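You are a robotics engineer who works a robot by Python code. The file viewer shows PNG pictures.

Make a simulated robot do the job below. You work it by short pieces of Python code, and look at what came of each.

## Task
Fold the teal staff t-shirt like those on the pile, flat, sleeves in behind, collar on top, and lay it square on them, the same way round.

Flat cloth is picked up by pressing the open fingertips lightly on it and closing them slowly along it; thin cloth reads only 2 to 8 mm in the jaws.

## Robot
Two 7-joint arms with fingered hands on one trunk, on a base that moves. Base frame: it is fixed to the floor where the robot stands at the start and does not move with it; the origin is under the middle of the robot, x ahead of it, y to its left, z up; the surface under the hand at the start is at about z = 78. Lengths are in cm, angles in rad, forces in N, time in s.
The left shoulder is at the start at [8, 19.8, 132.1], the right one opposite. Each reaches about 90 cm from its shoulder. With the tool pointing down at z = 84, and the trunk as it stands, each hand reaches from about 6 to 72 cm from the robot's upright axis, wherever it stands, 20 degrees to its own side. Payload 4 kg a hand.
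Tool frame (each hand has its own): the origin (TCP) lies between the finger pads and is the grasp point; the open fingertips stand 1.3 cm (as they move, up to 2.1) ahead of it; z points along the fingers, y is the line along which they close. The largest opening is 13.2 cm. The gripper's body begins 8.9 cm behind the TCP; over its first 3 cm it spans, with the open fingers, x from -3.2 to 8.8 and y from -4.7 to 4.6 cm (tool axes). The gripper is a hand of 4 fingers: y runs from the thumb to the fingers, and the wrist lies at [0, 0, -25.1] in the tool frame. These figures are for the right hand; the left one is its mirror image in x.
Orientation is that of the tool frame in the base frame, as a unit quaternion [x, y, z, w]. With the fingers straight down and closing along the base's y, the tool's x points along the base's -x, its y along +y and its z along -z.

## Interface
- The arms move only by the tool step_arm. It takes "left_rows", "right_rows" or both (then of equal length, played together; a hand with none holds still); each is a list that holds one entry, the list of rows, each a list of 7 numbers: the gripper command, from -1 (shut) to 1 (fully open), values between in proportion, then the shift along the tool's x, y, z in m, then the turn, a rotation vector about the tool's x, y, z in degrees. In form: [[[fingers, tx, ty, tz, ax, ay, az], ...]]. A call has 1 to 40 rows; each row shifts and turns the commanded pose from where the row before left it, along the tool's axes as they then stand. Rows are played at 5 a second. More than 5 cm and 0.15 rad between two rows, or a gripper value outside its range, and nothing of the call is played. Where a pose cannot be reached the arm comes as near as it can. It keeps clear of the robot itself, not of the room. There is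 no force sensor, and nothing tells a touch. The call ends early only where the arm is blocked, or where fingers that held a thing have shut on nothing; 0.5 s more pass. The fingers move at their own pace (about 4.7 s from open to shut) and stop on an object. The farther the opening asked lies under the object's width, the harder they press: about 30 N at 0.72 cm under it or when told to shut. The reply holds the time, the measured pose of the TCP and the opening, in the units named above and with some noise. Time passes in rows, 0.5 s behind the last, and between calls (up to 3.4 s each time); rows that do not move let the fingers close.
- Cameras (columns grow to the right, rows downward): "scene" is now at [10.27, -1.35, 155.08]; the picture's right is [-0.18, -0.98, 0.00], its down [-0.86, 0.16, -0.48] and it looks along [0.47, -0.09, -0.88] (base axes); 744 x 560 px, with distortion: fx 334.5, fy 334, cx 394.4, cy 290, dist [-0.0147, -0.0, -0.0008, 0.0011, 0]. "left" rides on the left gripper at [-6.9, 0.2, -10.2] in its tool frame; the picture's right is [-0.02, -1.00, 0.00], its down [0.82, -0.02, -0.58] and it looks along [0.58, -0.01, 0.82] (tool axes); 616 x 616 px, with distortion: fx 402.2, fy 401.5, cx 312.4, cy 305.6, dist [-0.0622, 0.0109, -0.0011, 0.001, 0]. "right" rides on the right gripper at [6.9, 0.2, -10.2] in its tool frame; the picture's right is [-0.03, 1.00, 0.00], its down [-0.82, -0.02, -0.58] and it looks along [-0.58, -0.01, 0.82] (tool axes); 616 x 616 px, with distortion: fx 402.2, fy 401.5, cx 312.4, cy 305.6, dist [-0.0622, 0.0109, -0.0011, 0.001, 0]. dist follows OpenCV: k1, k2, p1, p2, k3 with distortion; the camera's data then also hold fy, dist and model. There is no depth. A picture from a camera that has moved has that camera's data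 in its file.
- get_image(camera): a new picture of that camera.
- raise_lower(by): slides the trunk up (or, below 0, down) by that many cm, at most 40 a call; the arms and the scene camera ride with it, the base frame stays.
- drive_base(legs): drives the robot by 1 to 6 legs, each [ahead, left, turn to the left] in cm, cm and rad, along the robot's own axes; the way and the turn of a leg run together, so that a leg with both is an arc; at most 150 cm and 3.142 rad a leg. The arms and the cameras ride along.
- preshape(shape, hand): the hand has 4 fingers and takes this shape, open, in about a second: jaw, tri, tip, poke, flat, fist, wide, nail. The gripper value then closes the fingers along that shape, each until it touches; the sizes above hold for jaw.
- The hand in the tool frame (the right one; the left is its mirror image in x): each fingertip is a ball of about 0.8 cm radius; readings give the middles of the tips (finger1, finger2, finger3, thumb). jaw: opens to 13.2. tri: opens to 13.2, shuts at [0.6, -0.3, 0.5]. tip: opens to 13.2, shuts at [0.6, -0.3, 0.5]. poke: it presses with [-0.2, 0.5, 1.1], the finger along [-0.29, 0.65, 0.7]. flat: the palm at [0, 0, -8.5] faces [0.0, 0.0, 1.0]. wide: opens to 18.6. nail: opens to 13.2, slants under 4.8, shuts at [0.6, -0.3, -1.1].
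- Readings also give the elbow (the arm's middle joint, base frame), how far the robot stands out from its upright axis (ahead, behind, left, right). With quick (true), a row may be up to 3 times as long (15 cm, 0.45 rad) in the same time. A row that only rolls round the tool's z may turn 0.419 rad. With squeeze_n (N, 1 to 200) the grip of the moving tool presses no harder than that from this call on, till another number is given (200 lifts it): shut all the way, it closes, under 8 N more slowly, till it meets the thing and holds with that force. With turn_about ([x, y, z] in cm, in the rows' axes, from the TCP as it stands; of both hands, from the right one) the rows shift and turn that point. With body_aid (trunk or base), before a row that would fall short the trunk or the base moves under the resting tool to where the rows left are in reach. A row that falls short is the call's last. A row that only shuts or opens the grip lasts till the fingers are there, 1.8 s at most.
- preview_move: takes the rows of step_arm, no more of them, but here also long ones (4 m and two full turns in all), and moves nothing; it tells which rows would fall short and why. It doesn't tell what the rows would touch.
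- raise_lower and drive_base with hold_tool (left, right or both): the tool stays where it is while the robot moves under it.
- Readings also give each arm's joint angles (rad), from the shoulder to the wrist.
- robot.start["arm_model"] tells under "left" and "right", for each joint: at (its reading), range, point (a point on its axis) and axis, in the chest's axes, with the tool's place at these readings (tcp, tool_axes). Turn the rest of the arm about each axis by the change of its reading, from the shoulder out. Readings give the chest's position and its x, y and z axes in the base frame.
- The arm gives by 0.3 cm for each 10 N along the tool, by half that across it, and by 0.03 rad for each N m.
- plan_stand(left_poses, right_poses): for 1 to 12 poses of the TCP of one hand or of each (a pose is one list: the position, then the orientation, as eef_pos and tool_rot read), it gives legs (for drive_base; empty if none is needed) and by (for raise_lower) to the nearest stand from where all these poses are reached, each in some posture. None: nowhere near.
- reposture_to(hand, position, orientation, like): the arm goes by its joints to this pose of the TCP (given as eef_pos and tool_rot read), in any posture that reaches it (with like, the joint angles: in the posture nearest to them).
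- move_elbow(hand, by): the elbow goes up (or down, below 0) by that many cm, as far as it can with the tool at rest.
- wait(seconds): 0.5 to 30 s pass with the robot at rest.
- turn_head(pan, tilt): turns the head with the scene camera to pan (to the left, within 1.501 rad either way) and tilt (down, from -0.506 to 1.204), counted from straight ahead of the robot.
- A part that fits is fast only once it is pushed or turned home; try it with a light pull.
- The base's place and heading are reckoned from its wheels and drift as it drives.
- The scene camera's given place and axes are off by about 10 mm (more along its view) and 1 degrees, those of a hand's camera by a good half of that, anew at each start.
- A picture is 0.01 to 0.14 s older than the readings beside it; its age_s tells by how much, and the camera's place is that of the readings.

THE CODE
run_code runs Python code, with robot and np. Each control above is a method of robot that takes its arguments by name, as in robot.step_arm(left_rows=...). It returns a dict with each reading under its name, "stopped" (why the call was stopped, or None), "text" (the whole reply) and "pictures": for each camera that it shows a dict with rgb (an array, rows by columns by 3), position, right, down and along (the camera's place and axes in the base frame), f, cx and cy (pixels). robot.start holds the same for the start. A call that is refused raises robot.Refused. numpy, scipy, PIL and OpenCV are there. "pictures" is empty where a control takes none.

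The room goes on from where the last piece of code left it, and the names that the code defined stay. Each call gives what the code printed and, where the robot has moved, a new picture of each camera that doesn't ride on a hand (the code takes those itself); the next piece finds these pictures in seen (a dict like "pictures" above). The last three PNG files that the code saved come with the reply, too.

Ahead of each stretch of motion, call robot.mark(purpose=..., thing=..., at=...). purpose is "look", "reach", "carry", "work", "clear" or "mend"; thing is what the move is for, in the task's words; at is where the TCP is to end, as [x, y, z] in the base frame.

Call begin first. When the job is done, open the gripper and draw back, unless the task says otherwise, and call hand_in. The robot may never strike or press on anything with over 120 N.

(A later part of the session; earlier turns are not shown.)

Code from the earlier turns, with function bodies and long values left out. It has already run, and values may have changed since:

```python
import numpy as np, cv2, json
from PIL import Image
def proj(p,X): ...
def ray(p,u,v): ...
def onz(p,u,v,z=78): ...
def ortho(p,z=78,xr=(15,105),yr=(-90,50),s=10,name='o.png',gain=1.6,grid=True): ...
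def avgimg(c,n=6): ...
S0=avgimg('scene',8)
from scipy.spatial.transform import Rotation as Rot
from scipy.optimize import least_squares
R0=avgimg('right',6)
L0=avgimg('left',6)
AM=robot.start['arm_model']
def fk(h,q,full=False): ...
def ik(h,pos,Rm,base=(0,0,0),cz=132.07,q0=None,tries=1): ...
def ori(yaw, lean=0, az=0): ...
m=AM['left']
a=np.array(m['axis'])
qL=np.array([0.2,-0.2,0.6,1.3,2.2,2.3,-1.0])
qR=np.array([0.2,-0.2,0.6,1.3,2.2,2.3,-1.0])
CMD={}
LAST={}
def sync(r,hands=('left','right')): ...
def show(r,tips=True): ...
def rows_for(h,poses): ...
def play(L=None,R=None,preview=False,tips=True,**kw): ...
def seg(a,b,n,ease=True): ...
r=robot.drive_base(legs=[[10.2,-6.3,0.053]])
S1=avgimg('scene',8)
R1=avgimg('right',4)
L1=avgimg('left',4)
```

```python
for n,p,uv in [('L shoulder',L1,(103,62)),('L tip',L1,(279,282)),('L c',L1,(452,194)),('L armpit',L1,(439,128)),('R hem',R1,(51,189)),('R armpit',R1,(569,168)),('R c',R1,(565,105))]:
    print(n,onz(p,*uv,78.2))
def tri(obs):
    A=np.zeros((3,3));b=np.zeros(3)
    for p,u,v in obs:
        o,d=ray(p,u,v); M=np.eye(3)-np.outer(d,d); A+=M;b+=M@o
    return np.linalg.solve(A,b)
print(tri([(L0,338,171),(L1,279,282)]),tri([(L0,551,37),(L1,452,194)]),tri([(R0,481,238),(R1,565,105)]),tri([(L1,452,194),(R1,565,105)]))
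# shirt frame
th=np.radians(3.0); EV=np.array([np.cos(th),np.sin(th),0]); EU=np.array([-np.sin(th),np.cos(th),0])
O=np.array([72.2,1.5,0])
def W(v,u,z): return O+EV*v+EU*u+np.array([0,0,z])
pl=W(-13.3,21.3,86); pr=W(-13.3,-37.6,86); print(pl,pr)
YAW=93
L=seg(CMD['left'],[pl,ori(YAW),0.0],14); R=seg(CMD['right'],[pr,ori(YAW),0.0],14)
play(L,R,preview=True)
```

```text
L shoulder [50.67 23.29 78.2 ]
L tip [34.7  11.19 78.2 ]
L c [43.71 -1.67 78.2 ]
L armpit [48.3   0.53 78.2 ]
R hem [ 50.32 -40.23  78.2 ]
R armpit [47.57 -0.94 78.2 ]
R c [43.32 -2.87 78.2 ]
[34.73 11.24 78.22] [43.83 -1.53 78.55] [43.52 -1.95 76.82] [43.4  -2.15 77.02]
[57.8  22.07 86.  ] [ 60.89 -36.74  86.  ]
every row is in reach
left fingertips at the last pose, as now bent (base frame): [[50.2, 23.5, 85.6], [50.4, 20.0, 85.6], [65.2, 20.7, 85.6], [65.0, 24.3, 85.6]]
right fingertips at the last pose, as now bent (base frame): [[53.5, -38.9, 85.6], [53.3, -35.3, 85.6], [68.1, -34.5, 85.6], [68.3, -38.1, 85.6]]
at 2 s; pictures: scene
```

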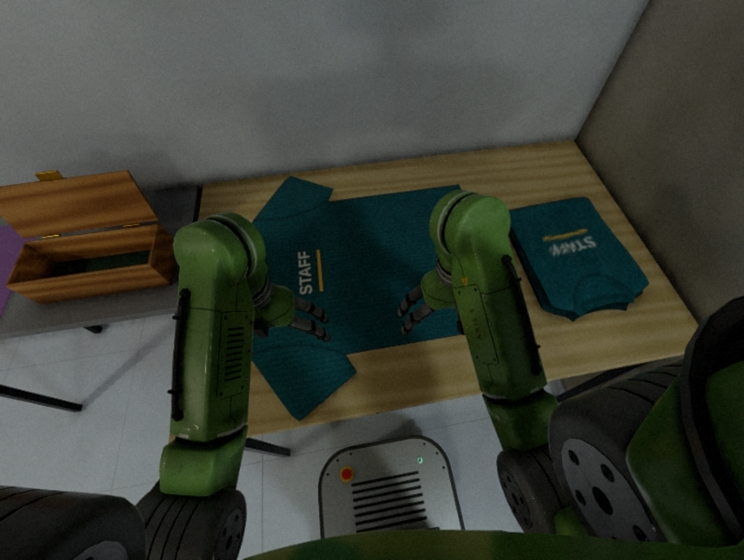

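```python
pl=np.array([58.0,21.8,84.]); pr=np.array([61.3,-36.3,84.])
robot.mark(purpose='reach',thing='teal staff t-shirt, near fold line at shoulder and hem',at=[58.0,21.8,79.5])
L=seg(CMD['left'],[pl,ori(YAW),0.0],14); R=seg(CMD['right'],[pr,ori(YAW),0.0],14)
r=play(L,R)
R2=avgimg('right',4); L2=avgimg('left',4)
def gam(im,g=0.7): return (255*(im/255.)**g).astype(np.uint8)
def hands(name='h.png',n=3):
    a=avgimg('left',n); b=avgimg('right',n); Image.fromarray(gam(np.hstack([a['rgb'],b['rgb']]))).save(name); return a,b
Image.fromarray(gam(np.hstack([L2['rgb'],R2['rgb']]))).save('h.png')
S2=avgimg('scene',6); ortho(S2,xr=(25,120),yr=(-90,45),s=10,name='o1.png',gain=2.0)
```

```text
t 5.2 stopped None base [10.69, -5.8, 0.057] chest [10.81, -5.91, 131.68]
left [57.91, 21.87, 83.97] err [-0.09  0.07 -0.03] [0.24 0.09 0.08] gap 6.48 q [0.131, -0.154, 0.82, 1.185, 2.26, 2.354, -1.009]
    tips [[-1.79, 4.09, 0.5], [1.78, 4.02, 0.44], [1.84, -3.99, 0.57], [-1.79, -4.07, 0.47]]
right [61.18, -36.3, 84.01] err [-0.12  0.    0.01] [ 0.16  0.   -0.  ] gap 5.85 q [0.316, -0.23, 1.21, 0.717, 2.428, 2.096, -1.028]
    tips [[1.79, 3.51, 0.58], [-1.82, 3.48, 0.43], [-1.8, -3.54, 0.53], [1.85, -3.91, 0.46]]
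at 5 s; pictures: scene, h.png, o1.png
```

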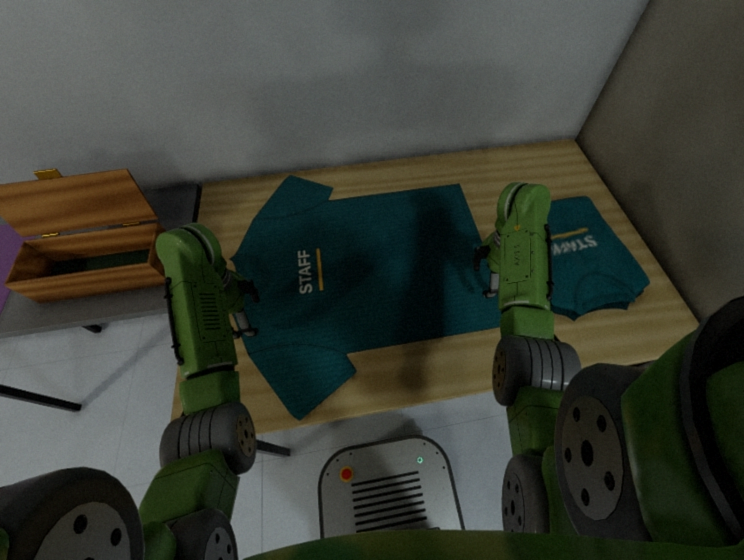

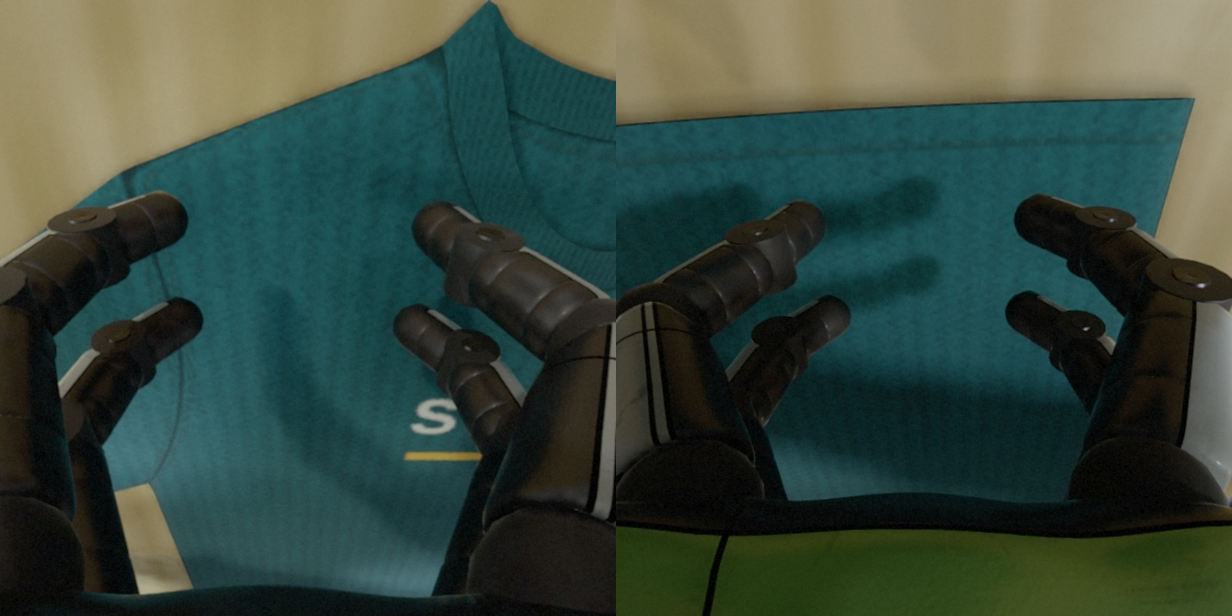

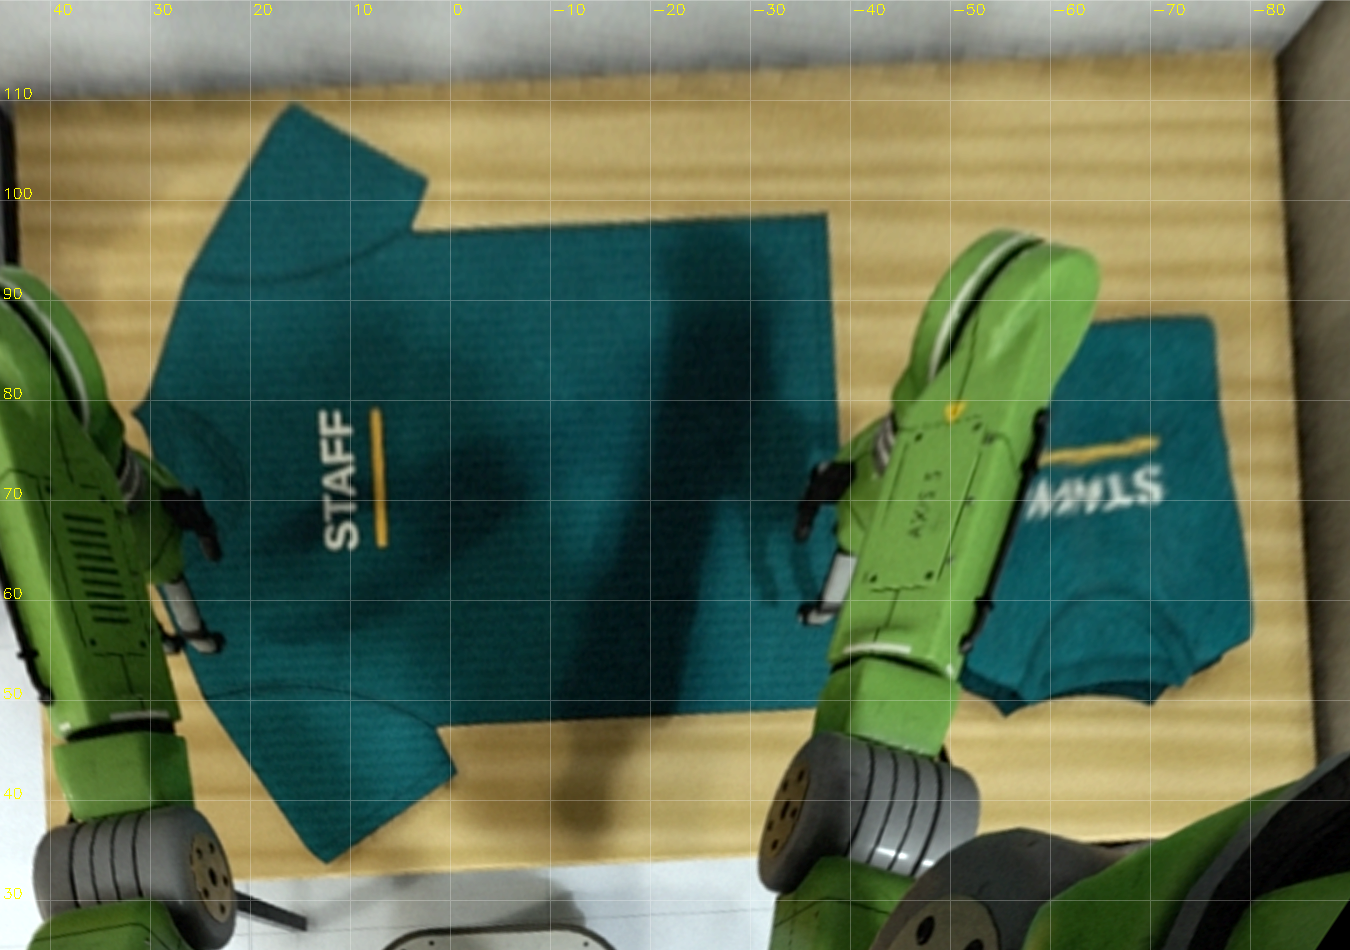

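```python
def tipsW(r,h):
    Rm=Rot.from_quat(r[h+'_tool_rot']).as_matrix(); return np.array(r[h+'_eef_pos'])+np.array(r[h+'_fingertips'])@Rm.T
def drawtips(p,T,sc=2):
    im=cv2.resize(gam(p['rgb'],0.5),None,fx=sc,fy=sc,interpolation=cv2.INTER_CUBIC)
    for t in T:
        uv=proj(p,t); rad=0.8*p['f']/((t-p['position'])@p['along'])
        cv2.circle(im,tuple(((uv+.5)*sc).astype(int)),int(rad*sc),(255,0,0),1)
    return im
rr=robot.get_image(camera='left')
a=drawtips(L2,tipsW(r,'left'))[300:800]; b=drawtips(R2,tipsW(r,'right'))[300:800]
Image.fromarray(np.vstack([a,b])).save('t.png')
for n,p,uv in [('L shoulder',L2,(122,172)),('L neck',L2,(491,1)),('L armpit',L2,(149,484)),('L bar',L2,(405,456)),('R hem',R2,(578,98)),('R hem2',R2,(0,126))]:
    print(n,onz(p,*uv,78.2))
print(tri([(L2,122,172),(L1,103,62)]),tri([(L2,149,484),(L1,439,128)]),tri([(R2,578,98),(R1,51,189)]))
```

```text
L shoulder [50.16 23.49 78.2 ]
L neck [63.06 30.13 78.2 ]
L armpit [47.64  0.73 78.2 ]
L bar [65.41  5.83 78.2 ]
R hem [ 51.51 -41.46  78.2 ]
R hem2 [ 73.12 -39.98  78.2 ]
[50.43 23.42 78.22] [47.97  0.61 78.17] [ 50.75 -41.24  76.83]
at 5 s; pictures: t.png
```

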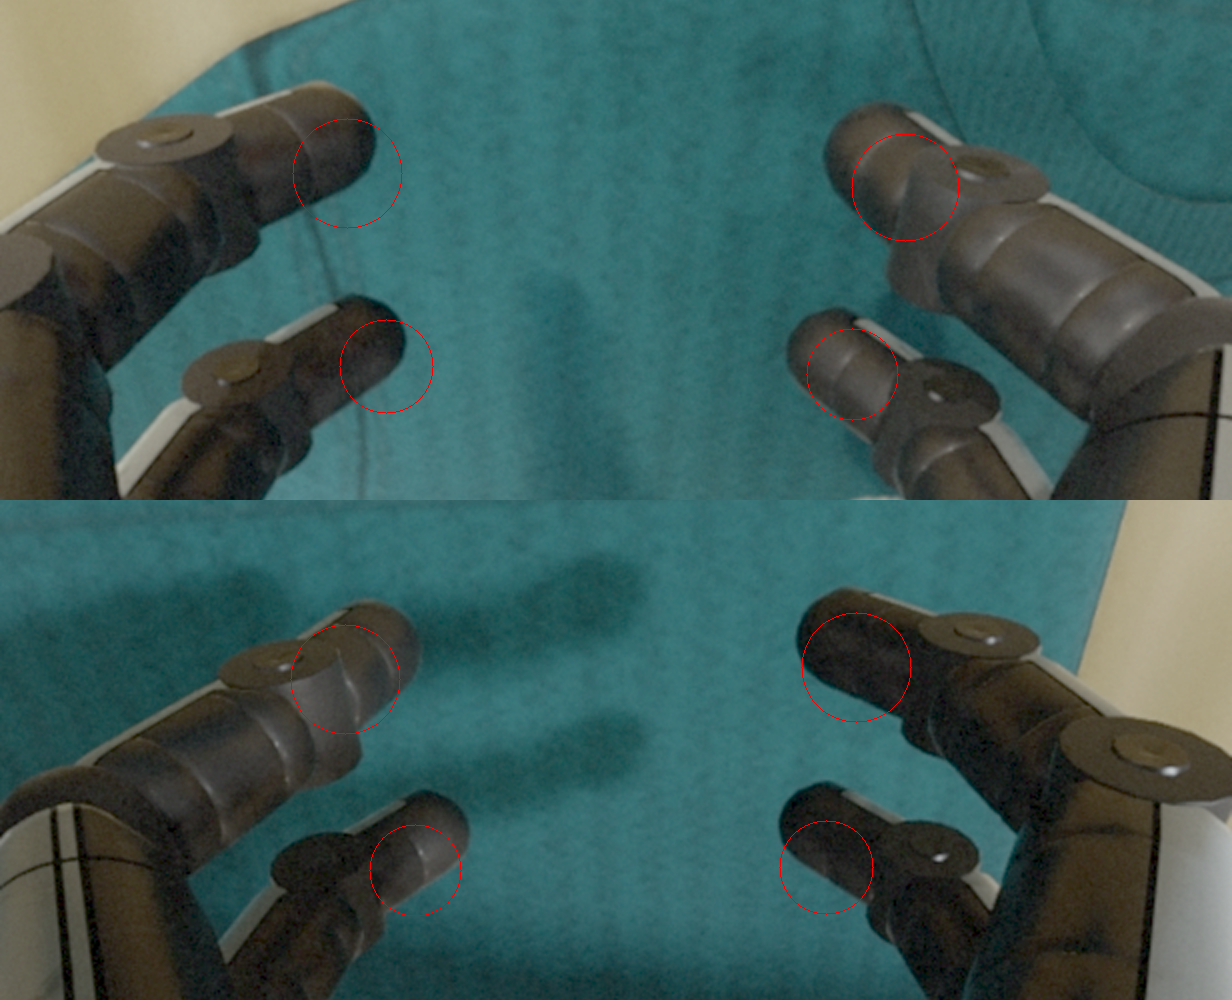

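```python
def crops(p,pts,half=12,sc=10,g=0.5):
    out=[]
    big=cv2.copyMakeBorder(gam(p['rgb'],g),40,40,40,40,cv2.BORDER_REPLICATE)
    for u,v in pts:
        M=np.array([[sc,0,-(u+40-half)*sc],[0,sc,-(v+40-half)*sc]],float)
        c=cv2.warpAffine(big,M,(2*half*sc,2*half*sc),flags=cv2.INTER_CUBIC)
        cv2.drawMarker(c,(half*sc,half*sc),(255,0,0),cv2.MARKER_CROSS,12,1); out.append(c)
    return np.hstack(out)
def refine(p,uv,win=4):
    im=p['rgb'].astype(np.float32); ch=cv2.GaussianBlur(im[...,0],(0,0),0.7)
    c=np.array([[uv]],np.float32); cv2.cornerSubPix(ch,c,(win,win),(-1,-1),(3,50,0.01)); return c[0,0].astype(float)
PT={'A':(33.9,12.3),'B':(43,-0.65),'C':(47.4,1.2),'F':(98.5,-37.6),'G':(96.7,3.7),'H':(102.2,2.3),'I':(109.6,15.8)}
obsS={}
rowsim=[]
for nm,S in (('S0',S0),('S1',S1),('S2',S2)):
    pts=[]
    for k,xy in PT.items():
        uv=refine(S,proj(S,[*xy,78])); obsS[(nm,k)]=uv; pts.append(uv)
    rowsim.append(crops(S,pts,half=9))
r1=robot.start
T0=np.vstack([tipsW(r1,'left')[2:],tipsW(r1,'right')[:2]]); print(T0)
tp=[proj(S0,t) for t in T0]; print(tp)
x=crops(S0,tp,half=9,g=0.45); rowsim.append(np.hstack([x,np.zeros((180,1260-x.shape[1],3),np.uint8)]))
T2=np.vstack([tipsW(r,'left'),tipsW(r,'right')]); tp2=[proj(S2,t) for t in T2]; print(np.array(tp2))
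rowsim.append(crops(S2,tp2[:7],half=9,g=0.45))
Image.fromarray(np.vstack(rowsim)).save('c.png')
```

```text
[[34.8   5.8  97.33]
 [38.38  5.71 97.29]
 [33.47 -8.83 97.38]
 [37.15 -8.82 97.44]]
[array([331.8 , 332.94]), array([330.46, 315.57]), array([410.95, 325.91]), array([406.92, 308.27])]
[[244.94 330.92]
 [260.67 327.94]
 [261.28 297.76]
 [245.82 299.69]
 [502.37 285.22]
 [488.41 287.14]
 [479.68 263.66]
 [493.   260.16]]
at 5 s; pictures: c.png
```

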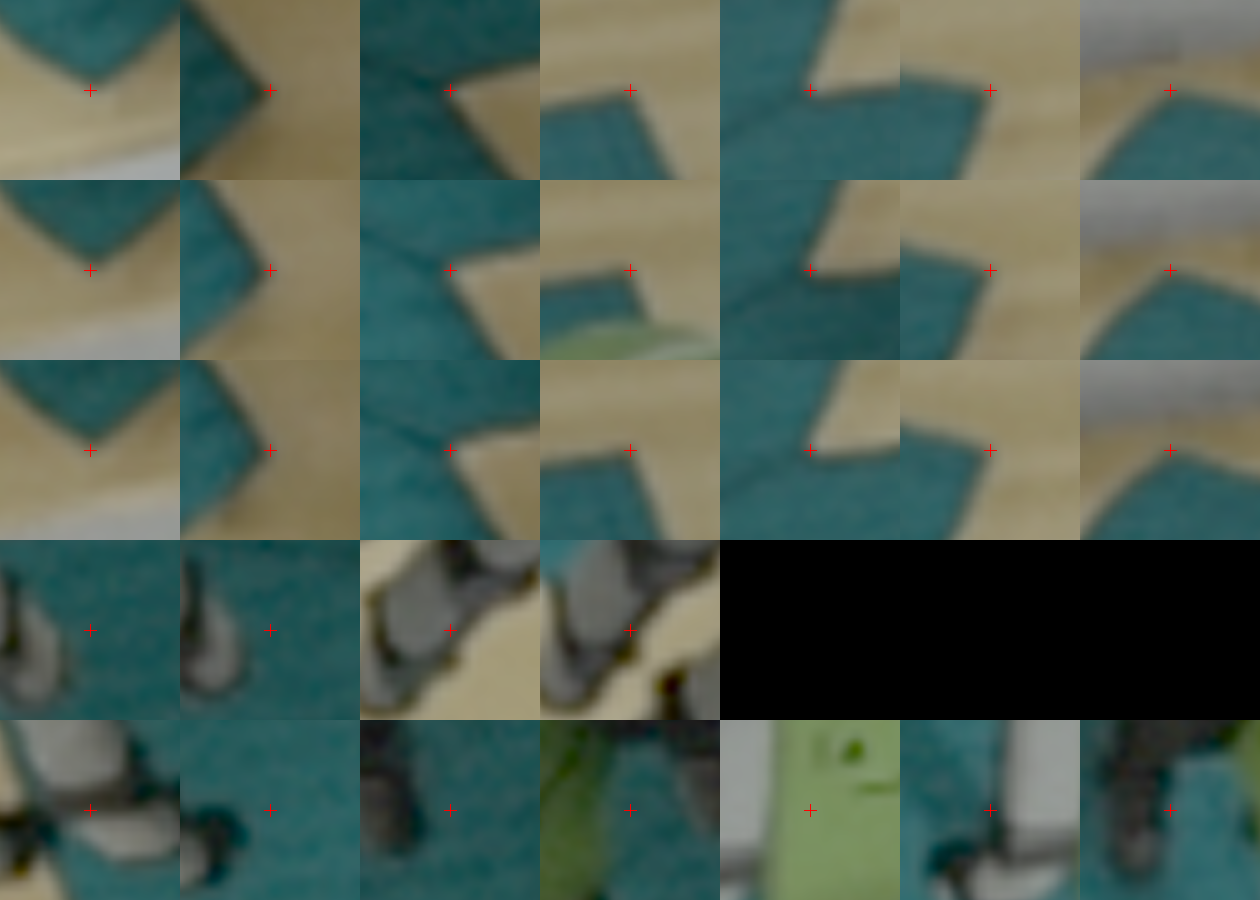

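```python
print(rr.keys()); print(rr.get('right_fingertips'),rr.get('right_finger_gap'))
def corr(p,c):
    q=dict(p); B=np.stack([p['right'],p['down'],p['along']],1)
    q['position']=np.array(p['position'])+B@c[:3]; B2=B@Rot.from_rotvec(np.radians(c[3:])).as_matrix()
    q['right'],q['down'],q['along']=B2.T; return q
OBS=[]  # cam, picture, point name, uv, sigma, epoch
for (nm,k),uv in obsS.items(): OBS.append(('scene',globals()[nm],k,uv,0.7,0 if nm=='S0' else 1))
for cam,p,k,uv,ep in [('left',L0,'A',(338,171),0),('left',L0,'B',(551,37),0),('right',R0,'B',(481,238),0),('right',R0,'C',(494,283),0),
  ('left',L1,'D',(103,62),1),('left',L1,'A',(279,282),1),('left',L1,'B',(452,194),1),('left',L1,'C',(439,128),1),('right',R1,'E',(51,189),1),('right',R1,'C',(569,168),1),('right',R1,'B',(565,105),1),
  ('left',L2,'D',(122,172),1),('left',L2,'C',(149,484),1),('right',R2,'E',(578,98),1)]:
    OBS.append((cam,p,k,refine(p,uv,5) if k!='D' else np.array(uv,float),1.5 if k!='D' else 3,ep))
FIX=[]
for t,uv,d in zip(T0,tp,[(-5.6,3.6),(-5.8,3.2),(-6,5),(-6,4.4)]): FIX.append(('scene',S0,t,uv+d,0.8))
FIX+= [('scene',S2,T2[2],tp2[2]+(-5.8,1.8),1.0),('scene',S2,T2[6],tp2[6]+(-3.4,4.2),1.5)]
def match(cam,p,T,uvs,s):
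    for uv in uvs:
        i=np.argmin(np.linalg.norm(proj(p,T)-uv,axis=1)); FIX.append((cam,p,T[i],np.array(uv,float),s))
rq=rr if 'right_fingertips' in rr else r
match('left',L2,tipsW(rq,'left'),[(160.5,217.5),(179.5,319.5),(438.5,227.5),(416,326.5)],3)
match('right',R2,tipsW(rq,'right'),[(182.5,226.5),(211.5,317.5),(425,220),(412.5,313.5)],4)
match('left',L0,tipsW(r1,'left'),[(51,217),(85,320),(546,232),(510,331)],3)
match('right',R0,tipsW(r1,'right'),[(83,230),(116,321),(538,218),(510,312)],3)
PT.update(D=(50.4,23.4),E=(50.5,-40.5)); names=list(PT); ci={'scene':0,'left':1,'right':2}
def res(x):
    C=x[:18].reshape(3,6); zt=x[18]; od=x[19:22]; pts=x[22:].reshape(-1,2); out=[]
    for cam,p,k,uv,s,ep in OBS:
        X=np.r_[pts[names.index(k)],zt]
        if ep==0: X=Rot.from_euler('z',od[2],degrees=True).apply(X)+np.r_[od[:2],0]
        out+=list((proj(corr(p,C[ci[cam]]),X)-uv)/s)
    for cam,p,X,uv,s in FIX: out+=list((proj(corr(p,C[ci[cam]]),X)-uv)/s)
    out+=list(C[0]/[1,1,1.3,1,1,1])+list(C[1]/.6)+list(C[2]/.6)+[(zt-78.2)/1]+list(od/[.3,.3,.3])
    return np.array(out)
x0=np.r_[np.zeros(18),78.2,0,0,0,np.array([PT[k] for k in names]).ravel()]
s=least_squares(res,x0,loss='soft_l1'); x=s.x; cov=np.linalg.inv(s.jac.T@s.jac)
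CAL={c:x[6*i:6*i+6] for c,i in ci.items()}; print(CAL,'zt',x[18],np.sqrt(cov[18,18]),x[19:22],np.sqrt(np.mean(s.fun**2)))
PW={k:v for k,v in zip(names,x[22:].reshape(-1,2))}; print(PW)
```

```text
dict_keys(['stopped', 'text', 'taken', 'pictures'])
None None
{'scene': array([ 0.41, -0.33,  0.19,  0.43,  0.53, -0.8 ]), 'left': array([ 0.4 ,  0.49, -0.01,  0.28,  0.1 , -0.2 ]), 'right': array([-0.01,  0.7 , -1.  ,  0.02, -0.09,  0.24])} zt 78.04622514644446 0.09690828602835916 [ 0.1  -0.02  0.06] 0.49781378852246605
{'A': array([34.18, 10.88]), 'B': array([43.51, -2.22]), 'C': array([47.89, -0.02]), 'F': array([100.57, -39.02]), 'G': array([97.98,  2.83]), 'H': array([103.06,   1.23]), 'I': array([110.35,  14.91]), 'D': array([50.39, 23.05]), 'E': array([ 50.64, -41.26])}
at 5 s; pictures: none, as the robot has not moved
```

```python
_avg=avgimg
def pic(c,n=4): return corr(_avg(c,n),CAL[c])
def hands(name='h.png',n=3):
    a=pic('left',n); b=pic('right',n); Image.fromarray(gam(np.hstack([a['rgb'],b['rgb']]))).save(name); return a,b
S0c=corr(S0,CAL['scene']); S1c=corr(S1,CAL['scene']); S2c=corr(S2,CAL['scene'])
for z in (79,80,81,82,83,84):
    a=ortho(S0c,z=z,xr=(62,80),yr=(-74,-54),s=10,name=None,grid=False)[...,0].astype(np.float32); b=ortho(S1c,z=z,xr=(62,80),yr=(-74,-54),s=10,name=None,grid=False)[...,0].astype(np.float32)
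    print(z,np.array(cv2.phaseCorrelate(cv2.GaussianBlur(a,(0,0),2),cv2.GaussianBlur(b,(0,0),2))[0])/10, np.corrcoef(a.ravel(),b.ravel())[0,1])
a=ortho(S0c,z=81,xr=(40,95),yr=(-90,-40),s=14,name=None,gain=2); b=ortho(S1c,z=81,xr=(40,95),yr=(-90,-40),s=14,name=None,gain=2)
Image.fromarray(np.hstack([a,b])).save('o2.png')
ortho(S2c,xr=(25,120),yr=(-50,45),s=12,name='o1.png',gain=2.0);
```

```text
79 [-0.01  0.14] 0.8656517822968585
80 [0.02 0.08] 0.9269061843699978
81 [0.03 0.06] 0.9703022622659777
82 [0.03 0.02] 0.989918282124407
83 [ 0.06 -0.01] 0.9822610371380277
84 [ 0.03 -0.02] 0.9423659503808425
at 5 s; pictures: o2.png, o1.png
```

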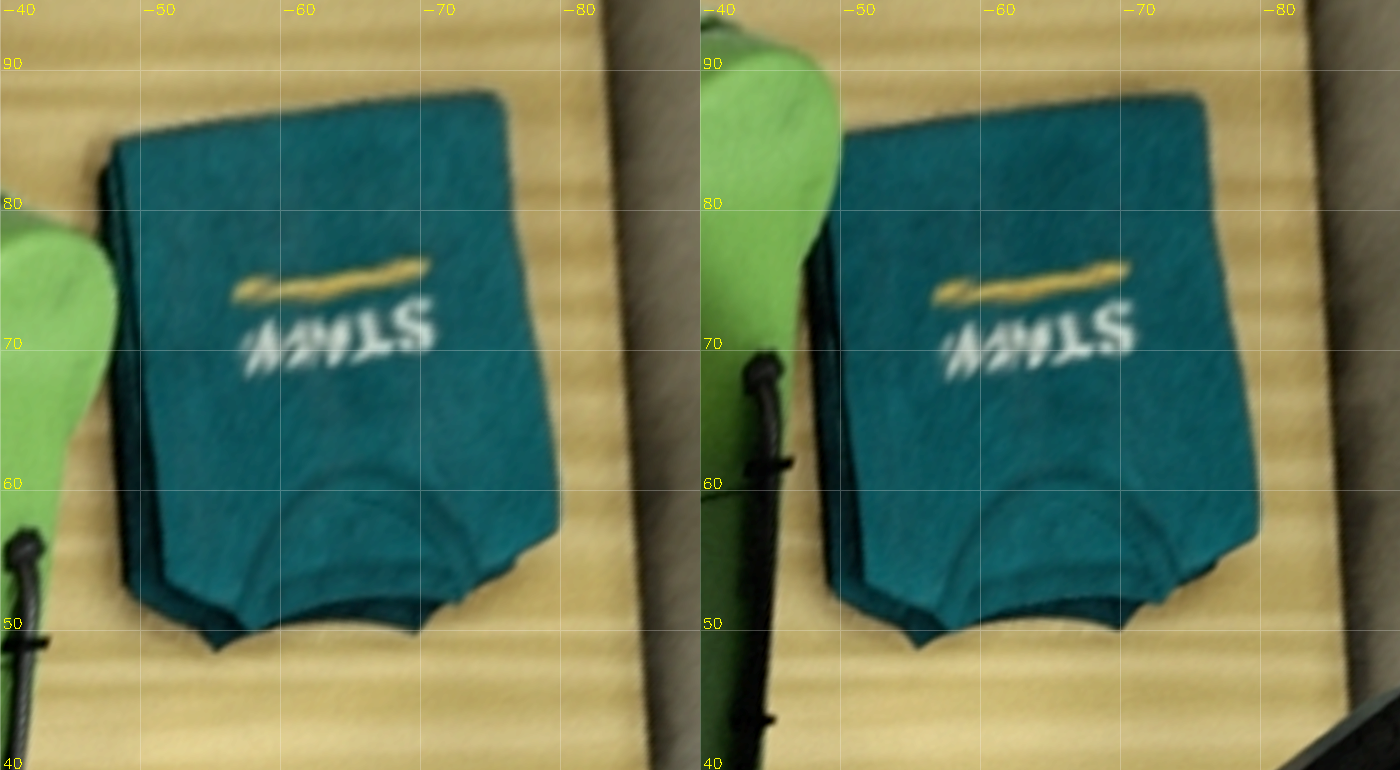

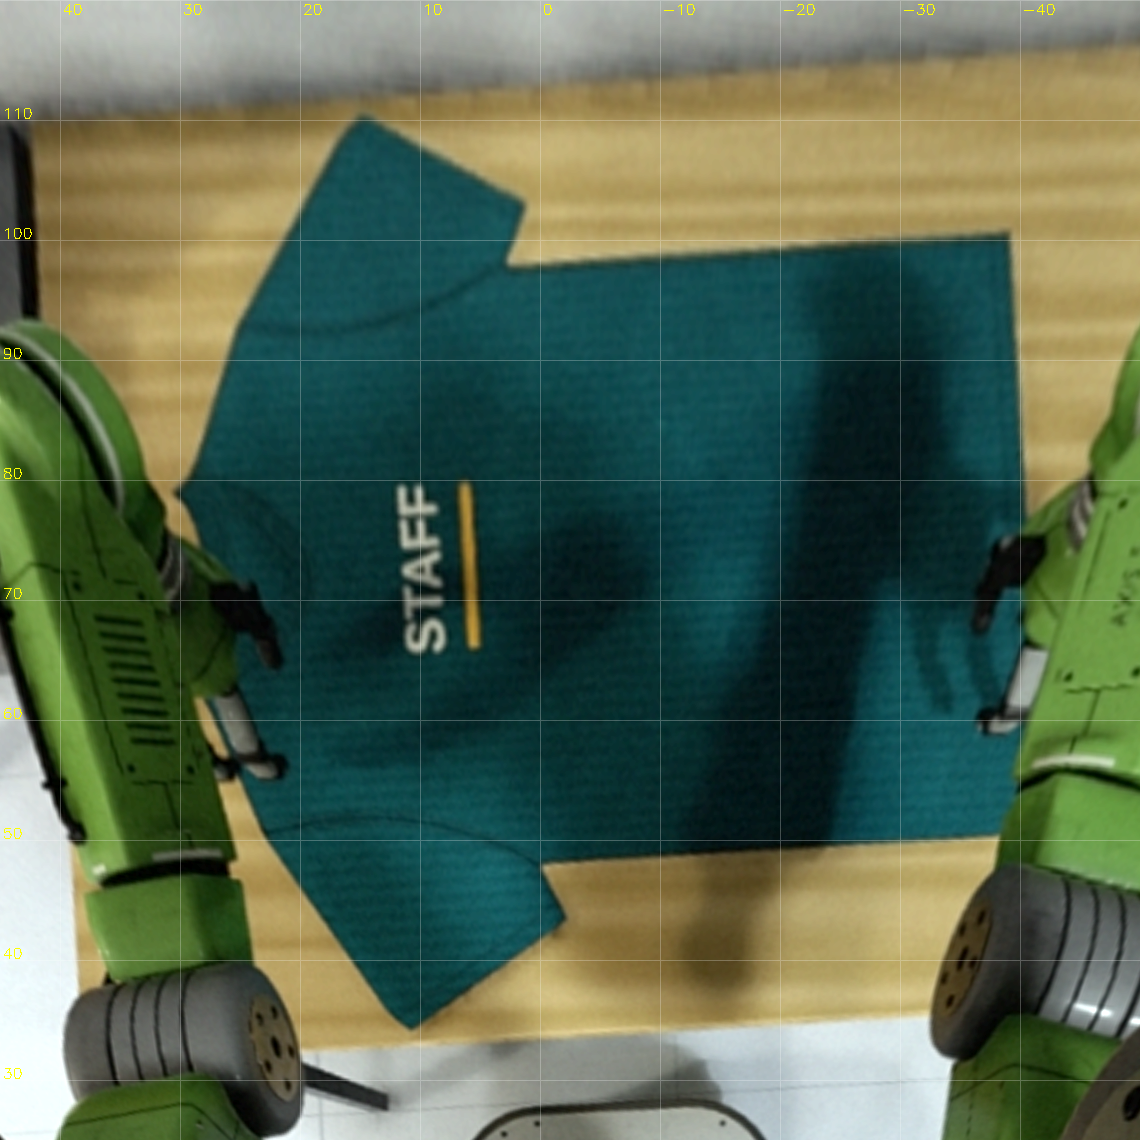

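```python
YAW=93.5
pl=np.array([57.9,21.7,79.2]); pr=np.array([61.6,-37.2,79.2])
L=seg(CMD['left'],[pl+[0,0,.7],ori(YAW),0.0],4)+[[pl+[0,0,.3],ori(YAW),0.],[pl,ori(YAW),0.]]
R=seg(CMD['right'],[pr+[0,0,.7],ori(YAW),0.0],4)+[[pr+[0,0,.3],ori(YAW),0.],[pr,ori(YAW),0.]]
r=play(L,R); hands();
```

```text
t 7.0 stopped None base [10.69, -5.8, 0.057] chest [10.61, -5.9, 131.71]
left [57.87, 21.73, 79.52] err [-0.03  0.03  0.32] [ 0.   -0.16  0.06] gap 6.56 q [0.129, -0.108, 0.677, 1.18, 2.384, 2.171, -0.88]
    tips [[-1.85, 4.1, 0.5], [1.85, 4.09, 0.46], [1.77, -4.08, 0.48], [-1.79, -4.07, 0.47]]
right [61.59, -37.16, 79.58] err [-0.01  0.04  0.38] [ 0.    0.   -0.01] gap 6.54 q [0.332, -0.145, 1.052, 0.688, 2.508, 1.946, -0.972]
    tips [[1.75, 4.04, 0.55], [-1.81, 4.18, 0.53], [-1.79, -3.99, 0.47], [1.76, -4.1, 0.46]]
at 7 s; pictures: scene, h.png
```

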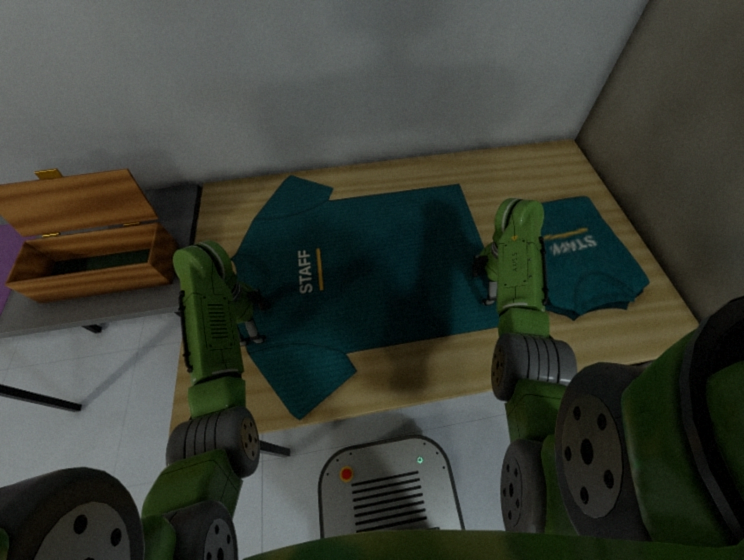

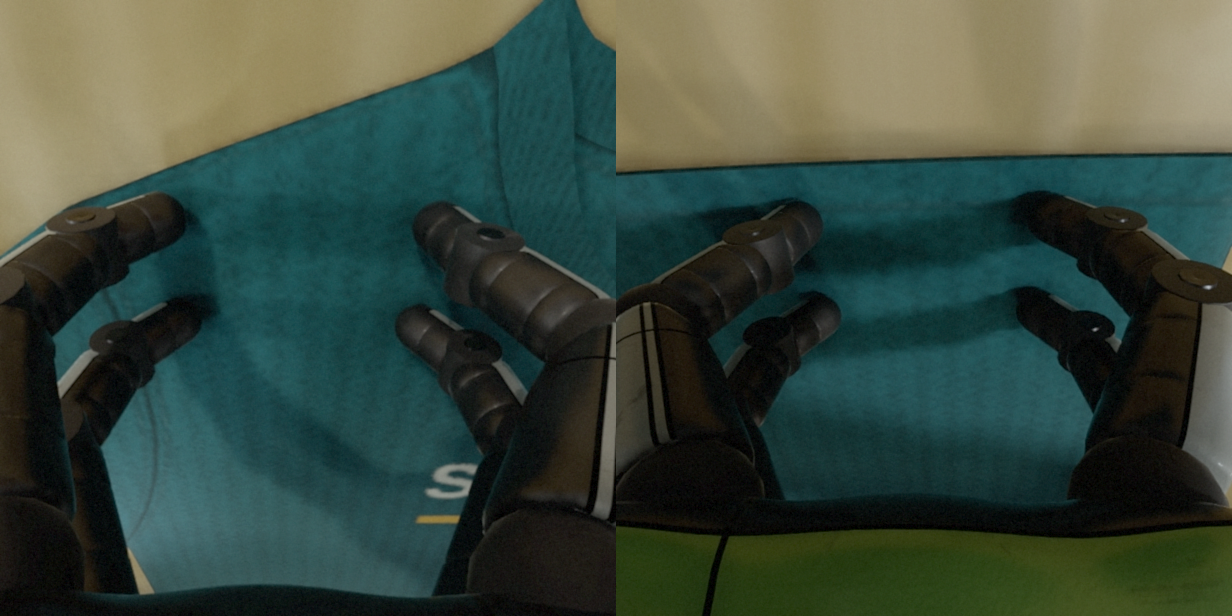

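```python
def grip(gs,hs=('left','right'),**kw):
    a={}
    for h,k in (('left','L'),('right','R')):
        if h in hs: a[k]=[[CMD[h][0],CMD[h][1],g] for g in gs]
    return play(**a,**kw)
r=grip([-0.15,-0.3,-0.45,-0.6,-0.75,-1,-1,-1]); hands();
```

```text
t 10.8 stopped None base [10.69, -5.8, 0.057] chest [10.77, -5.91, 131.69]
left [57.88, 21.72, 79.32] err [-0.02  0.02  0.12] [ 0.   -0.16 -0.01] gap 1.59 q [0.129, -0.112, 0.675, 1.183, 2.386, 2.166, -0.878]
    tips [[-1.81, 0.68, -0.01], [1.84, 0.78, 0.05], [1.84, -0.81, 0.08], [-1.8, -1.0, 0.26]]
right [61.58, -37.18, 79.36] err [-0.02  0.02  0.16] [ 0.    0.   -0.01] gap 1.62 q [0.333, -0.148, 1.051, 0.691, 2.512, 1.943, -0.972]
    tips [[1.8, 0.78, 0.05], [-1.78, 0.9, 0.25], [-1.78, -0.84, 0.16], [1.92, -0.87, 0.25]]
at 12 s; pictures: scene, h.png
```

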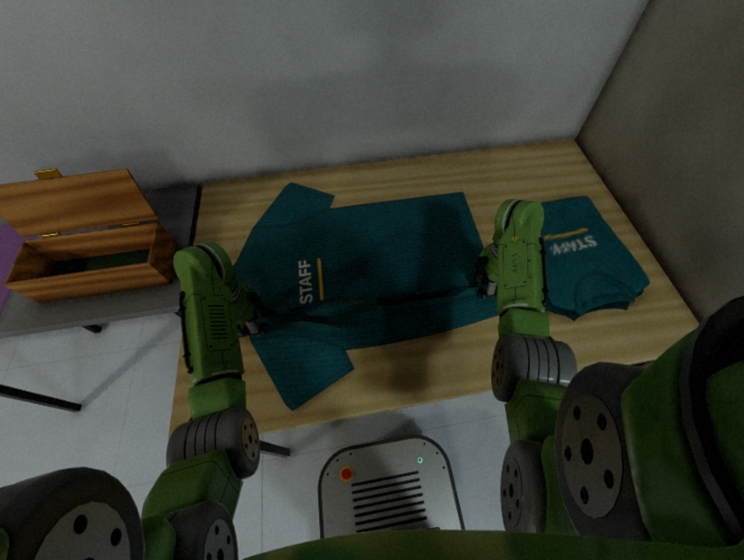

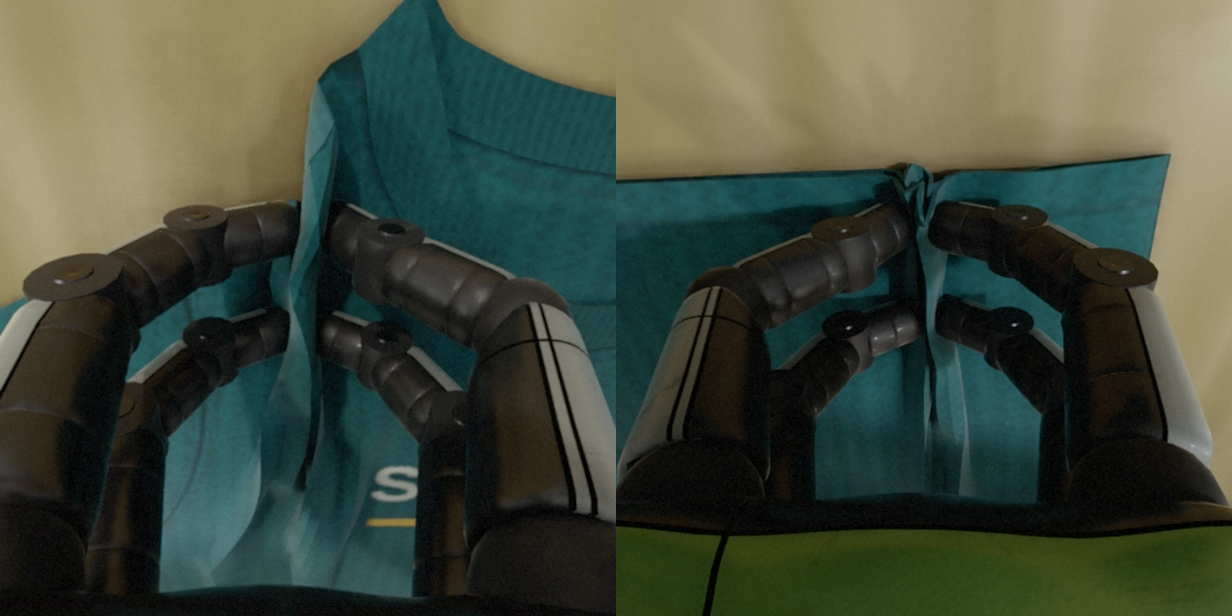

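```python
th=np.radians(3.5); EV=np.array([np.cos(th),np.sin(th),0]); EU=np.array([-np.sin(th),np.cos(th),0]); EZ=np.array([0,0,1.])
pl0=CMD['left'][0].copy(); pr0=CMD['right'][0].copy()
tl=pl0+EV*13.5+EZ*27+EU*0.4; tr=pr0+EV*13.5+EZ*27-EU*0.4
robot.mark(purpose='work',thing='teal staff t-shirt: fold near side and sleeve behind',at=list(tl))
L=seg(CMD['left'],[tl,ori(YAW,10,3.5),-1],16); R=seg(CMD['right'],[tr,ori(YAW,10,3.5),-1],16)
pv=play(L,R,preview=True)
if 'every row is in reach' in pv['text']:
    r=play(L,R); hands()
    S=pic('scene',5); Image.fromarray(gam(S['rgb'][100:460,130:620],0.65)).resize((1470,1080),Image.LANCZOS).save('s.png')
```

```text
every row is in reach
left fingertips at the last pose, as now bent (base frame): [[70.5, 24.7, 106.1], [70.6, 21.1, 106.0], [72.1, 21.2, 106.3], [72.1, 24.8, 106.2]]
right fingertips at the last pose, as now bent (base frame): [[74.3, -38.6, 106.1], [74.0, -35.0, 106.0], [75.6, -34.9, 106.3], [76.0, -38.6, 106.2]]
t 15.7 stopped None base [10.69, -5.8, 0.057] chest [11.02, -5.9, 132.39]
left [71.36, 22.97, 106.12] err [ 0.01  0.05 -0.08] [-0.06  0.02 -0.01] gap 1.51 q [0.117, 0.325, 1.059, 0.782, 2.066, 2.641, -1.197]
    tips [[-1.81, 0.68, -0.01], [1.79, 0.67, 0.18], [1.84, -0.81, 0.08], [-1.9, -1.05, 0.27]]
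right [75.09, -36.72, 106.16] err [-0.01  0.06 -0.04] [-0.07  0.18 -0.01] gap 1.47 q [0.281, 0.393, 1.201, 0.435, 2.306, 2.367, -1.157]
    tips [[1.8, 0.78, 0.05], [-1.78, 0.9, 0.25], [-1.8, -0.95, 0.25], [1.94, -1.0, 0.31]]
at 16 s; pictures: scene, h.png, s.png
```

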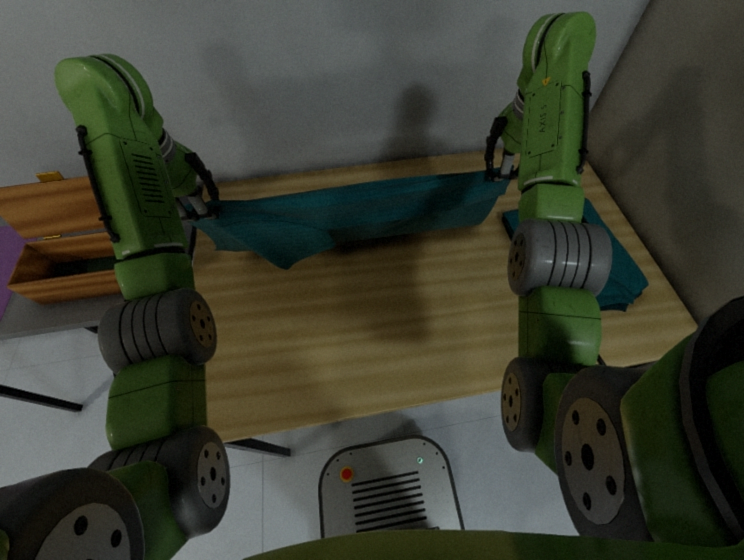

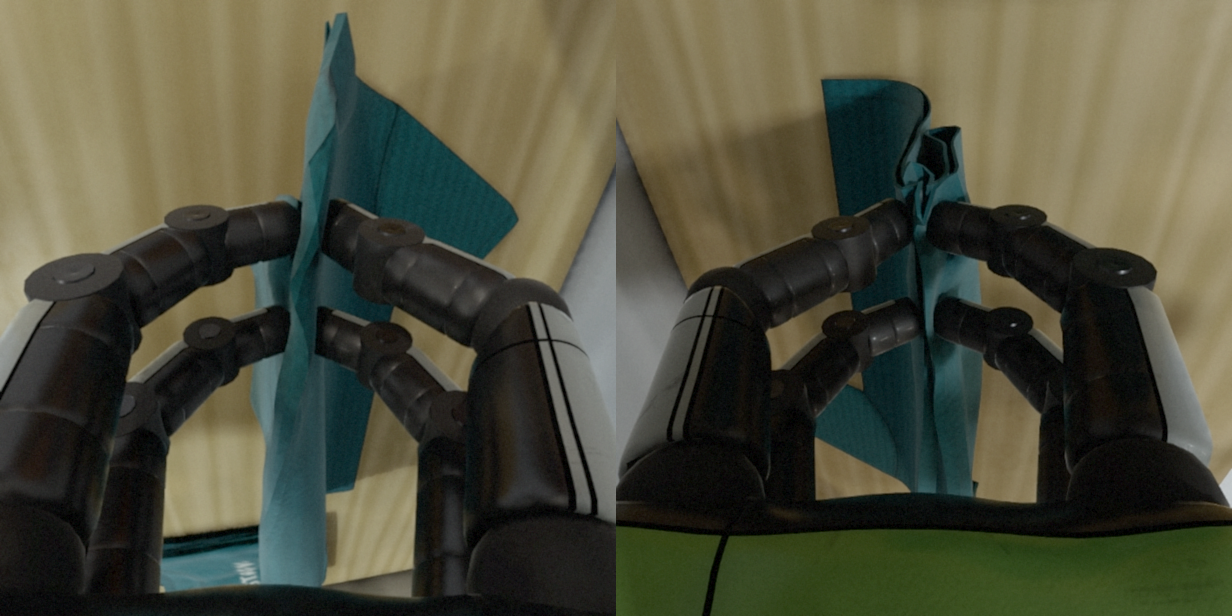

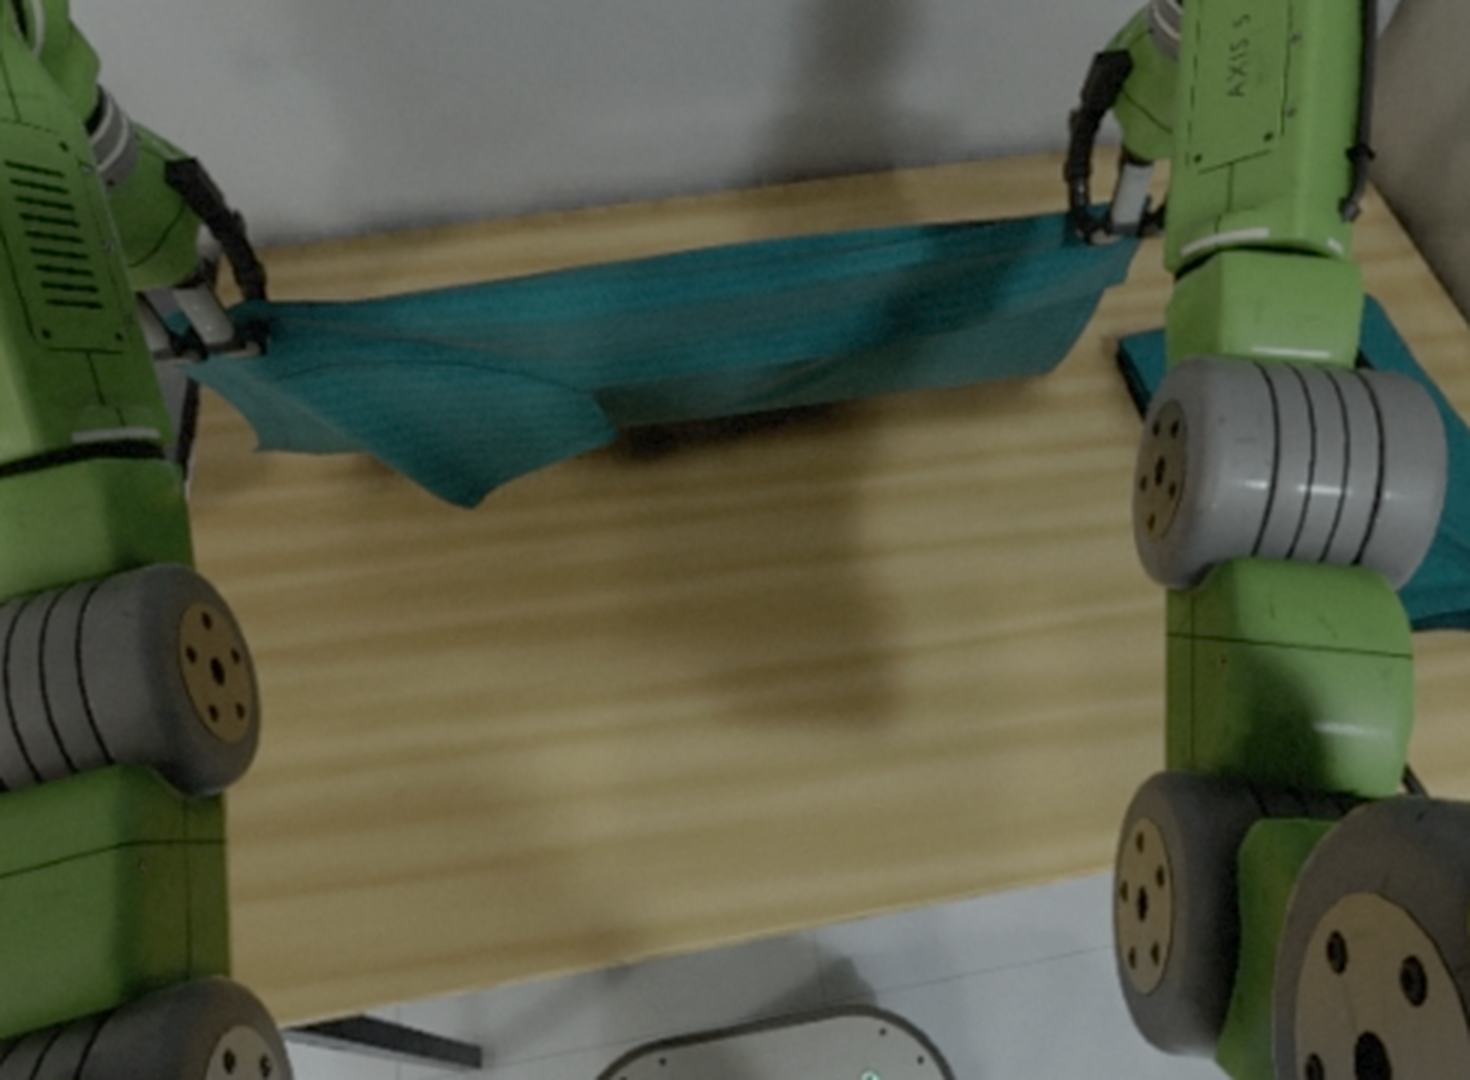

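```python
from scipy.interpolate import CubicSpline
o,d=ray(S,286.7,269); print([ (o+d*(x-o[0])/d[0]) for x in (67,70,72)])
def curve(way,n):
    # way: rows of (v,h,lean); even steps along the way, with soft start and end
    way=np.array(way,float); s=np.r_[0,np.cumsum(np.linalg.norm(np.diff(way[:,:2],axis=0),axis=1))]
    from scipy.interpolate import PchipInterpolator as PC
    f=PC(s/s[-1],way); t=np.arange(1,n+1)/n; return f(0.45*t+0.55*(3*t*t-2*t**3))
c=curve([(13.5,27,10),(10,21.5,12),(-1,11.5,16),(-12.5,3.2,20),(-18,1.4,20)],24)
L=[[pl0+EV*v+EZ*h+EU*0.4,ori(YAW,l,3.5),-1] for v,h,l in c]; R=[[pr0+EV*v+EZ*h-EU*0.4,ori(YAW,l,3.5),-1] for v,h,l in c]
robot.mark(purpose='work',thing='teal staff t-shirt: fold near side and sleeve behind',at=list(L[-1][0]))
pv=play(L,R,preview=True)
if 'every row is in reach' in pv['text']:
    r=play(L,R); hands()
    S=pic('scene',5); ortho(S,xr=(25,110),yr=(-55,45),s=12,name='o1.png',gain=2.0)
```

```text
[array([67.  , 11.83, 88.58]), array([70.  , 13.08, 84.16]), array([72.  , 13.92, 81.22])]
left hand would fall short: row 20, 21, 22, 23, 24 (row 20: the arm would meet the robot's body; short by 0.7 cm and 0.0 rad; the last pose is in reach with the trunk moved by -15.0 cm; with body_aid the robot looks for a place from which the rows are in reach)
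left fingertips at the last pose, as now bent (base frame): [[39.1, 22.8, 80.4], [39.2, 19.2, 80.2], [40.7, 19.3, 80.8], [40.7, 23.0, 80.7]]
right fingertips at the last pose, as now bent (base frame): [[43.0, -40.5, 80.3], [42.7, -36.9, 80.2], [44.4, -36.8, 80.8], [44.7, -40.5, 80.8]]
at 16 s; pictures: scene
```

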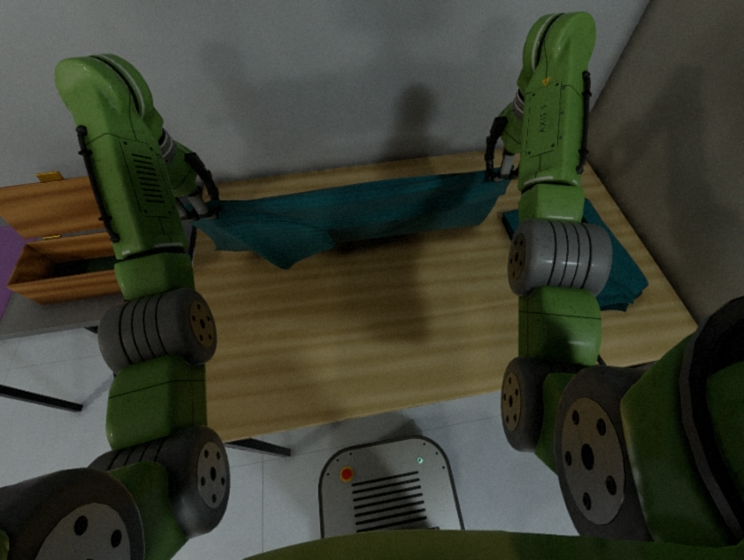

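```python
for vend,le in [(-18,12),(-17,15),(-16,15),(-17,10),(-16,10),(-16,5)]:
    c=curve([(13.5,27,10),(10.5,21.5,10),(0.5,11.5,(10+le)/2),(vend+5,3.2,le),(vend,1.4,le)],24)
    L=[[pl0+EV*v+EZ*h+EU*0.4,ori(YAW,l,3.5),-1] for v,h,l in c]; R=[[pr0+EV*v+EZ*h-EU*0.4,ori(YAW,l,3.5),-1] for v,h,l in c]
    pv=robot.preview_move(left_rows=[rows_for('left',L)],right_rows=[rows_for('right',R)]); print(vend,le,pv['text'].split('\n')[0])
```

```text
-18 12 left hand would fall short: row 23, 24 (row 23: the arm would meet the robot's body; short by 1.1 cm and 0.0 rad; the last pose is in reach with the trunk moved by -10.0 cm; with body_aid the robot looks for a place from which the rows are in reach)
-17 15 left hand would fall short: row 22, 23, 24 (row 22: the arm would meet the robot's body; short by 0.3 cm and 0.0 rad; the last pose is in reach with the trunk moved by -10.0 cm; with body_aid the robot looks for a place from which the rows are in reach)
-16 15 left hand would fall short: row 23, 24 (row 23: the arm would meet the robot's body; short by 1.1 cm and 0.0 rad; the last pose is in reach with the trunk moved by -5.0 cm; with body_aid the robot looks for a place from which the rows are in reach)
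-17 10 left hand would fall short: row 23 (row 23: the arm would meet the robot's body; short by 1.1 cm and 0.0 rad; another posture of the arm reaches the last pose; with body_aid the robot looks for a place from which the rows are in reach)
-16 10 every row is in reach
-16 5 every row is in reach
at 16 s; pictures: scene
```

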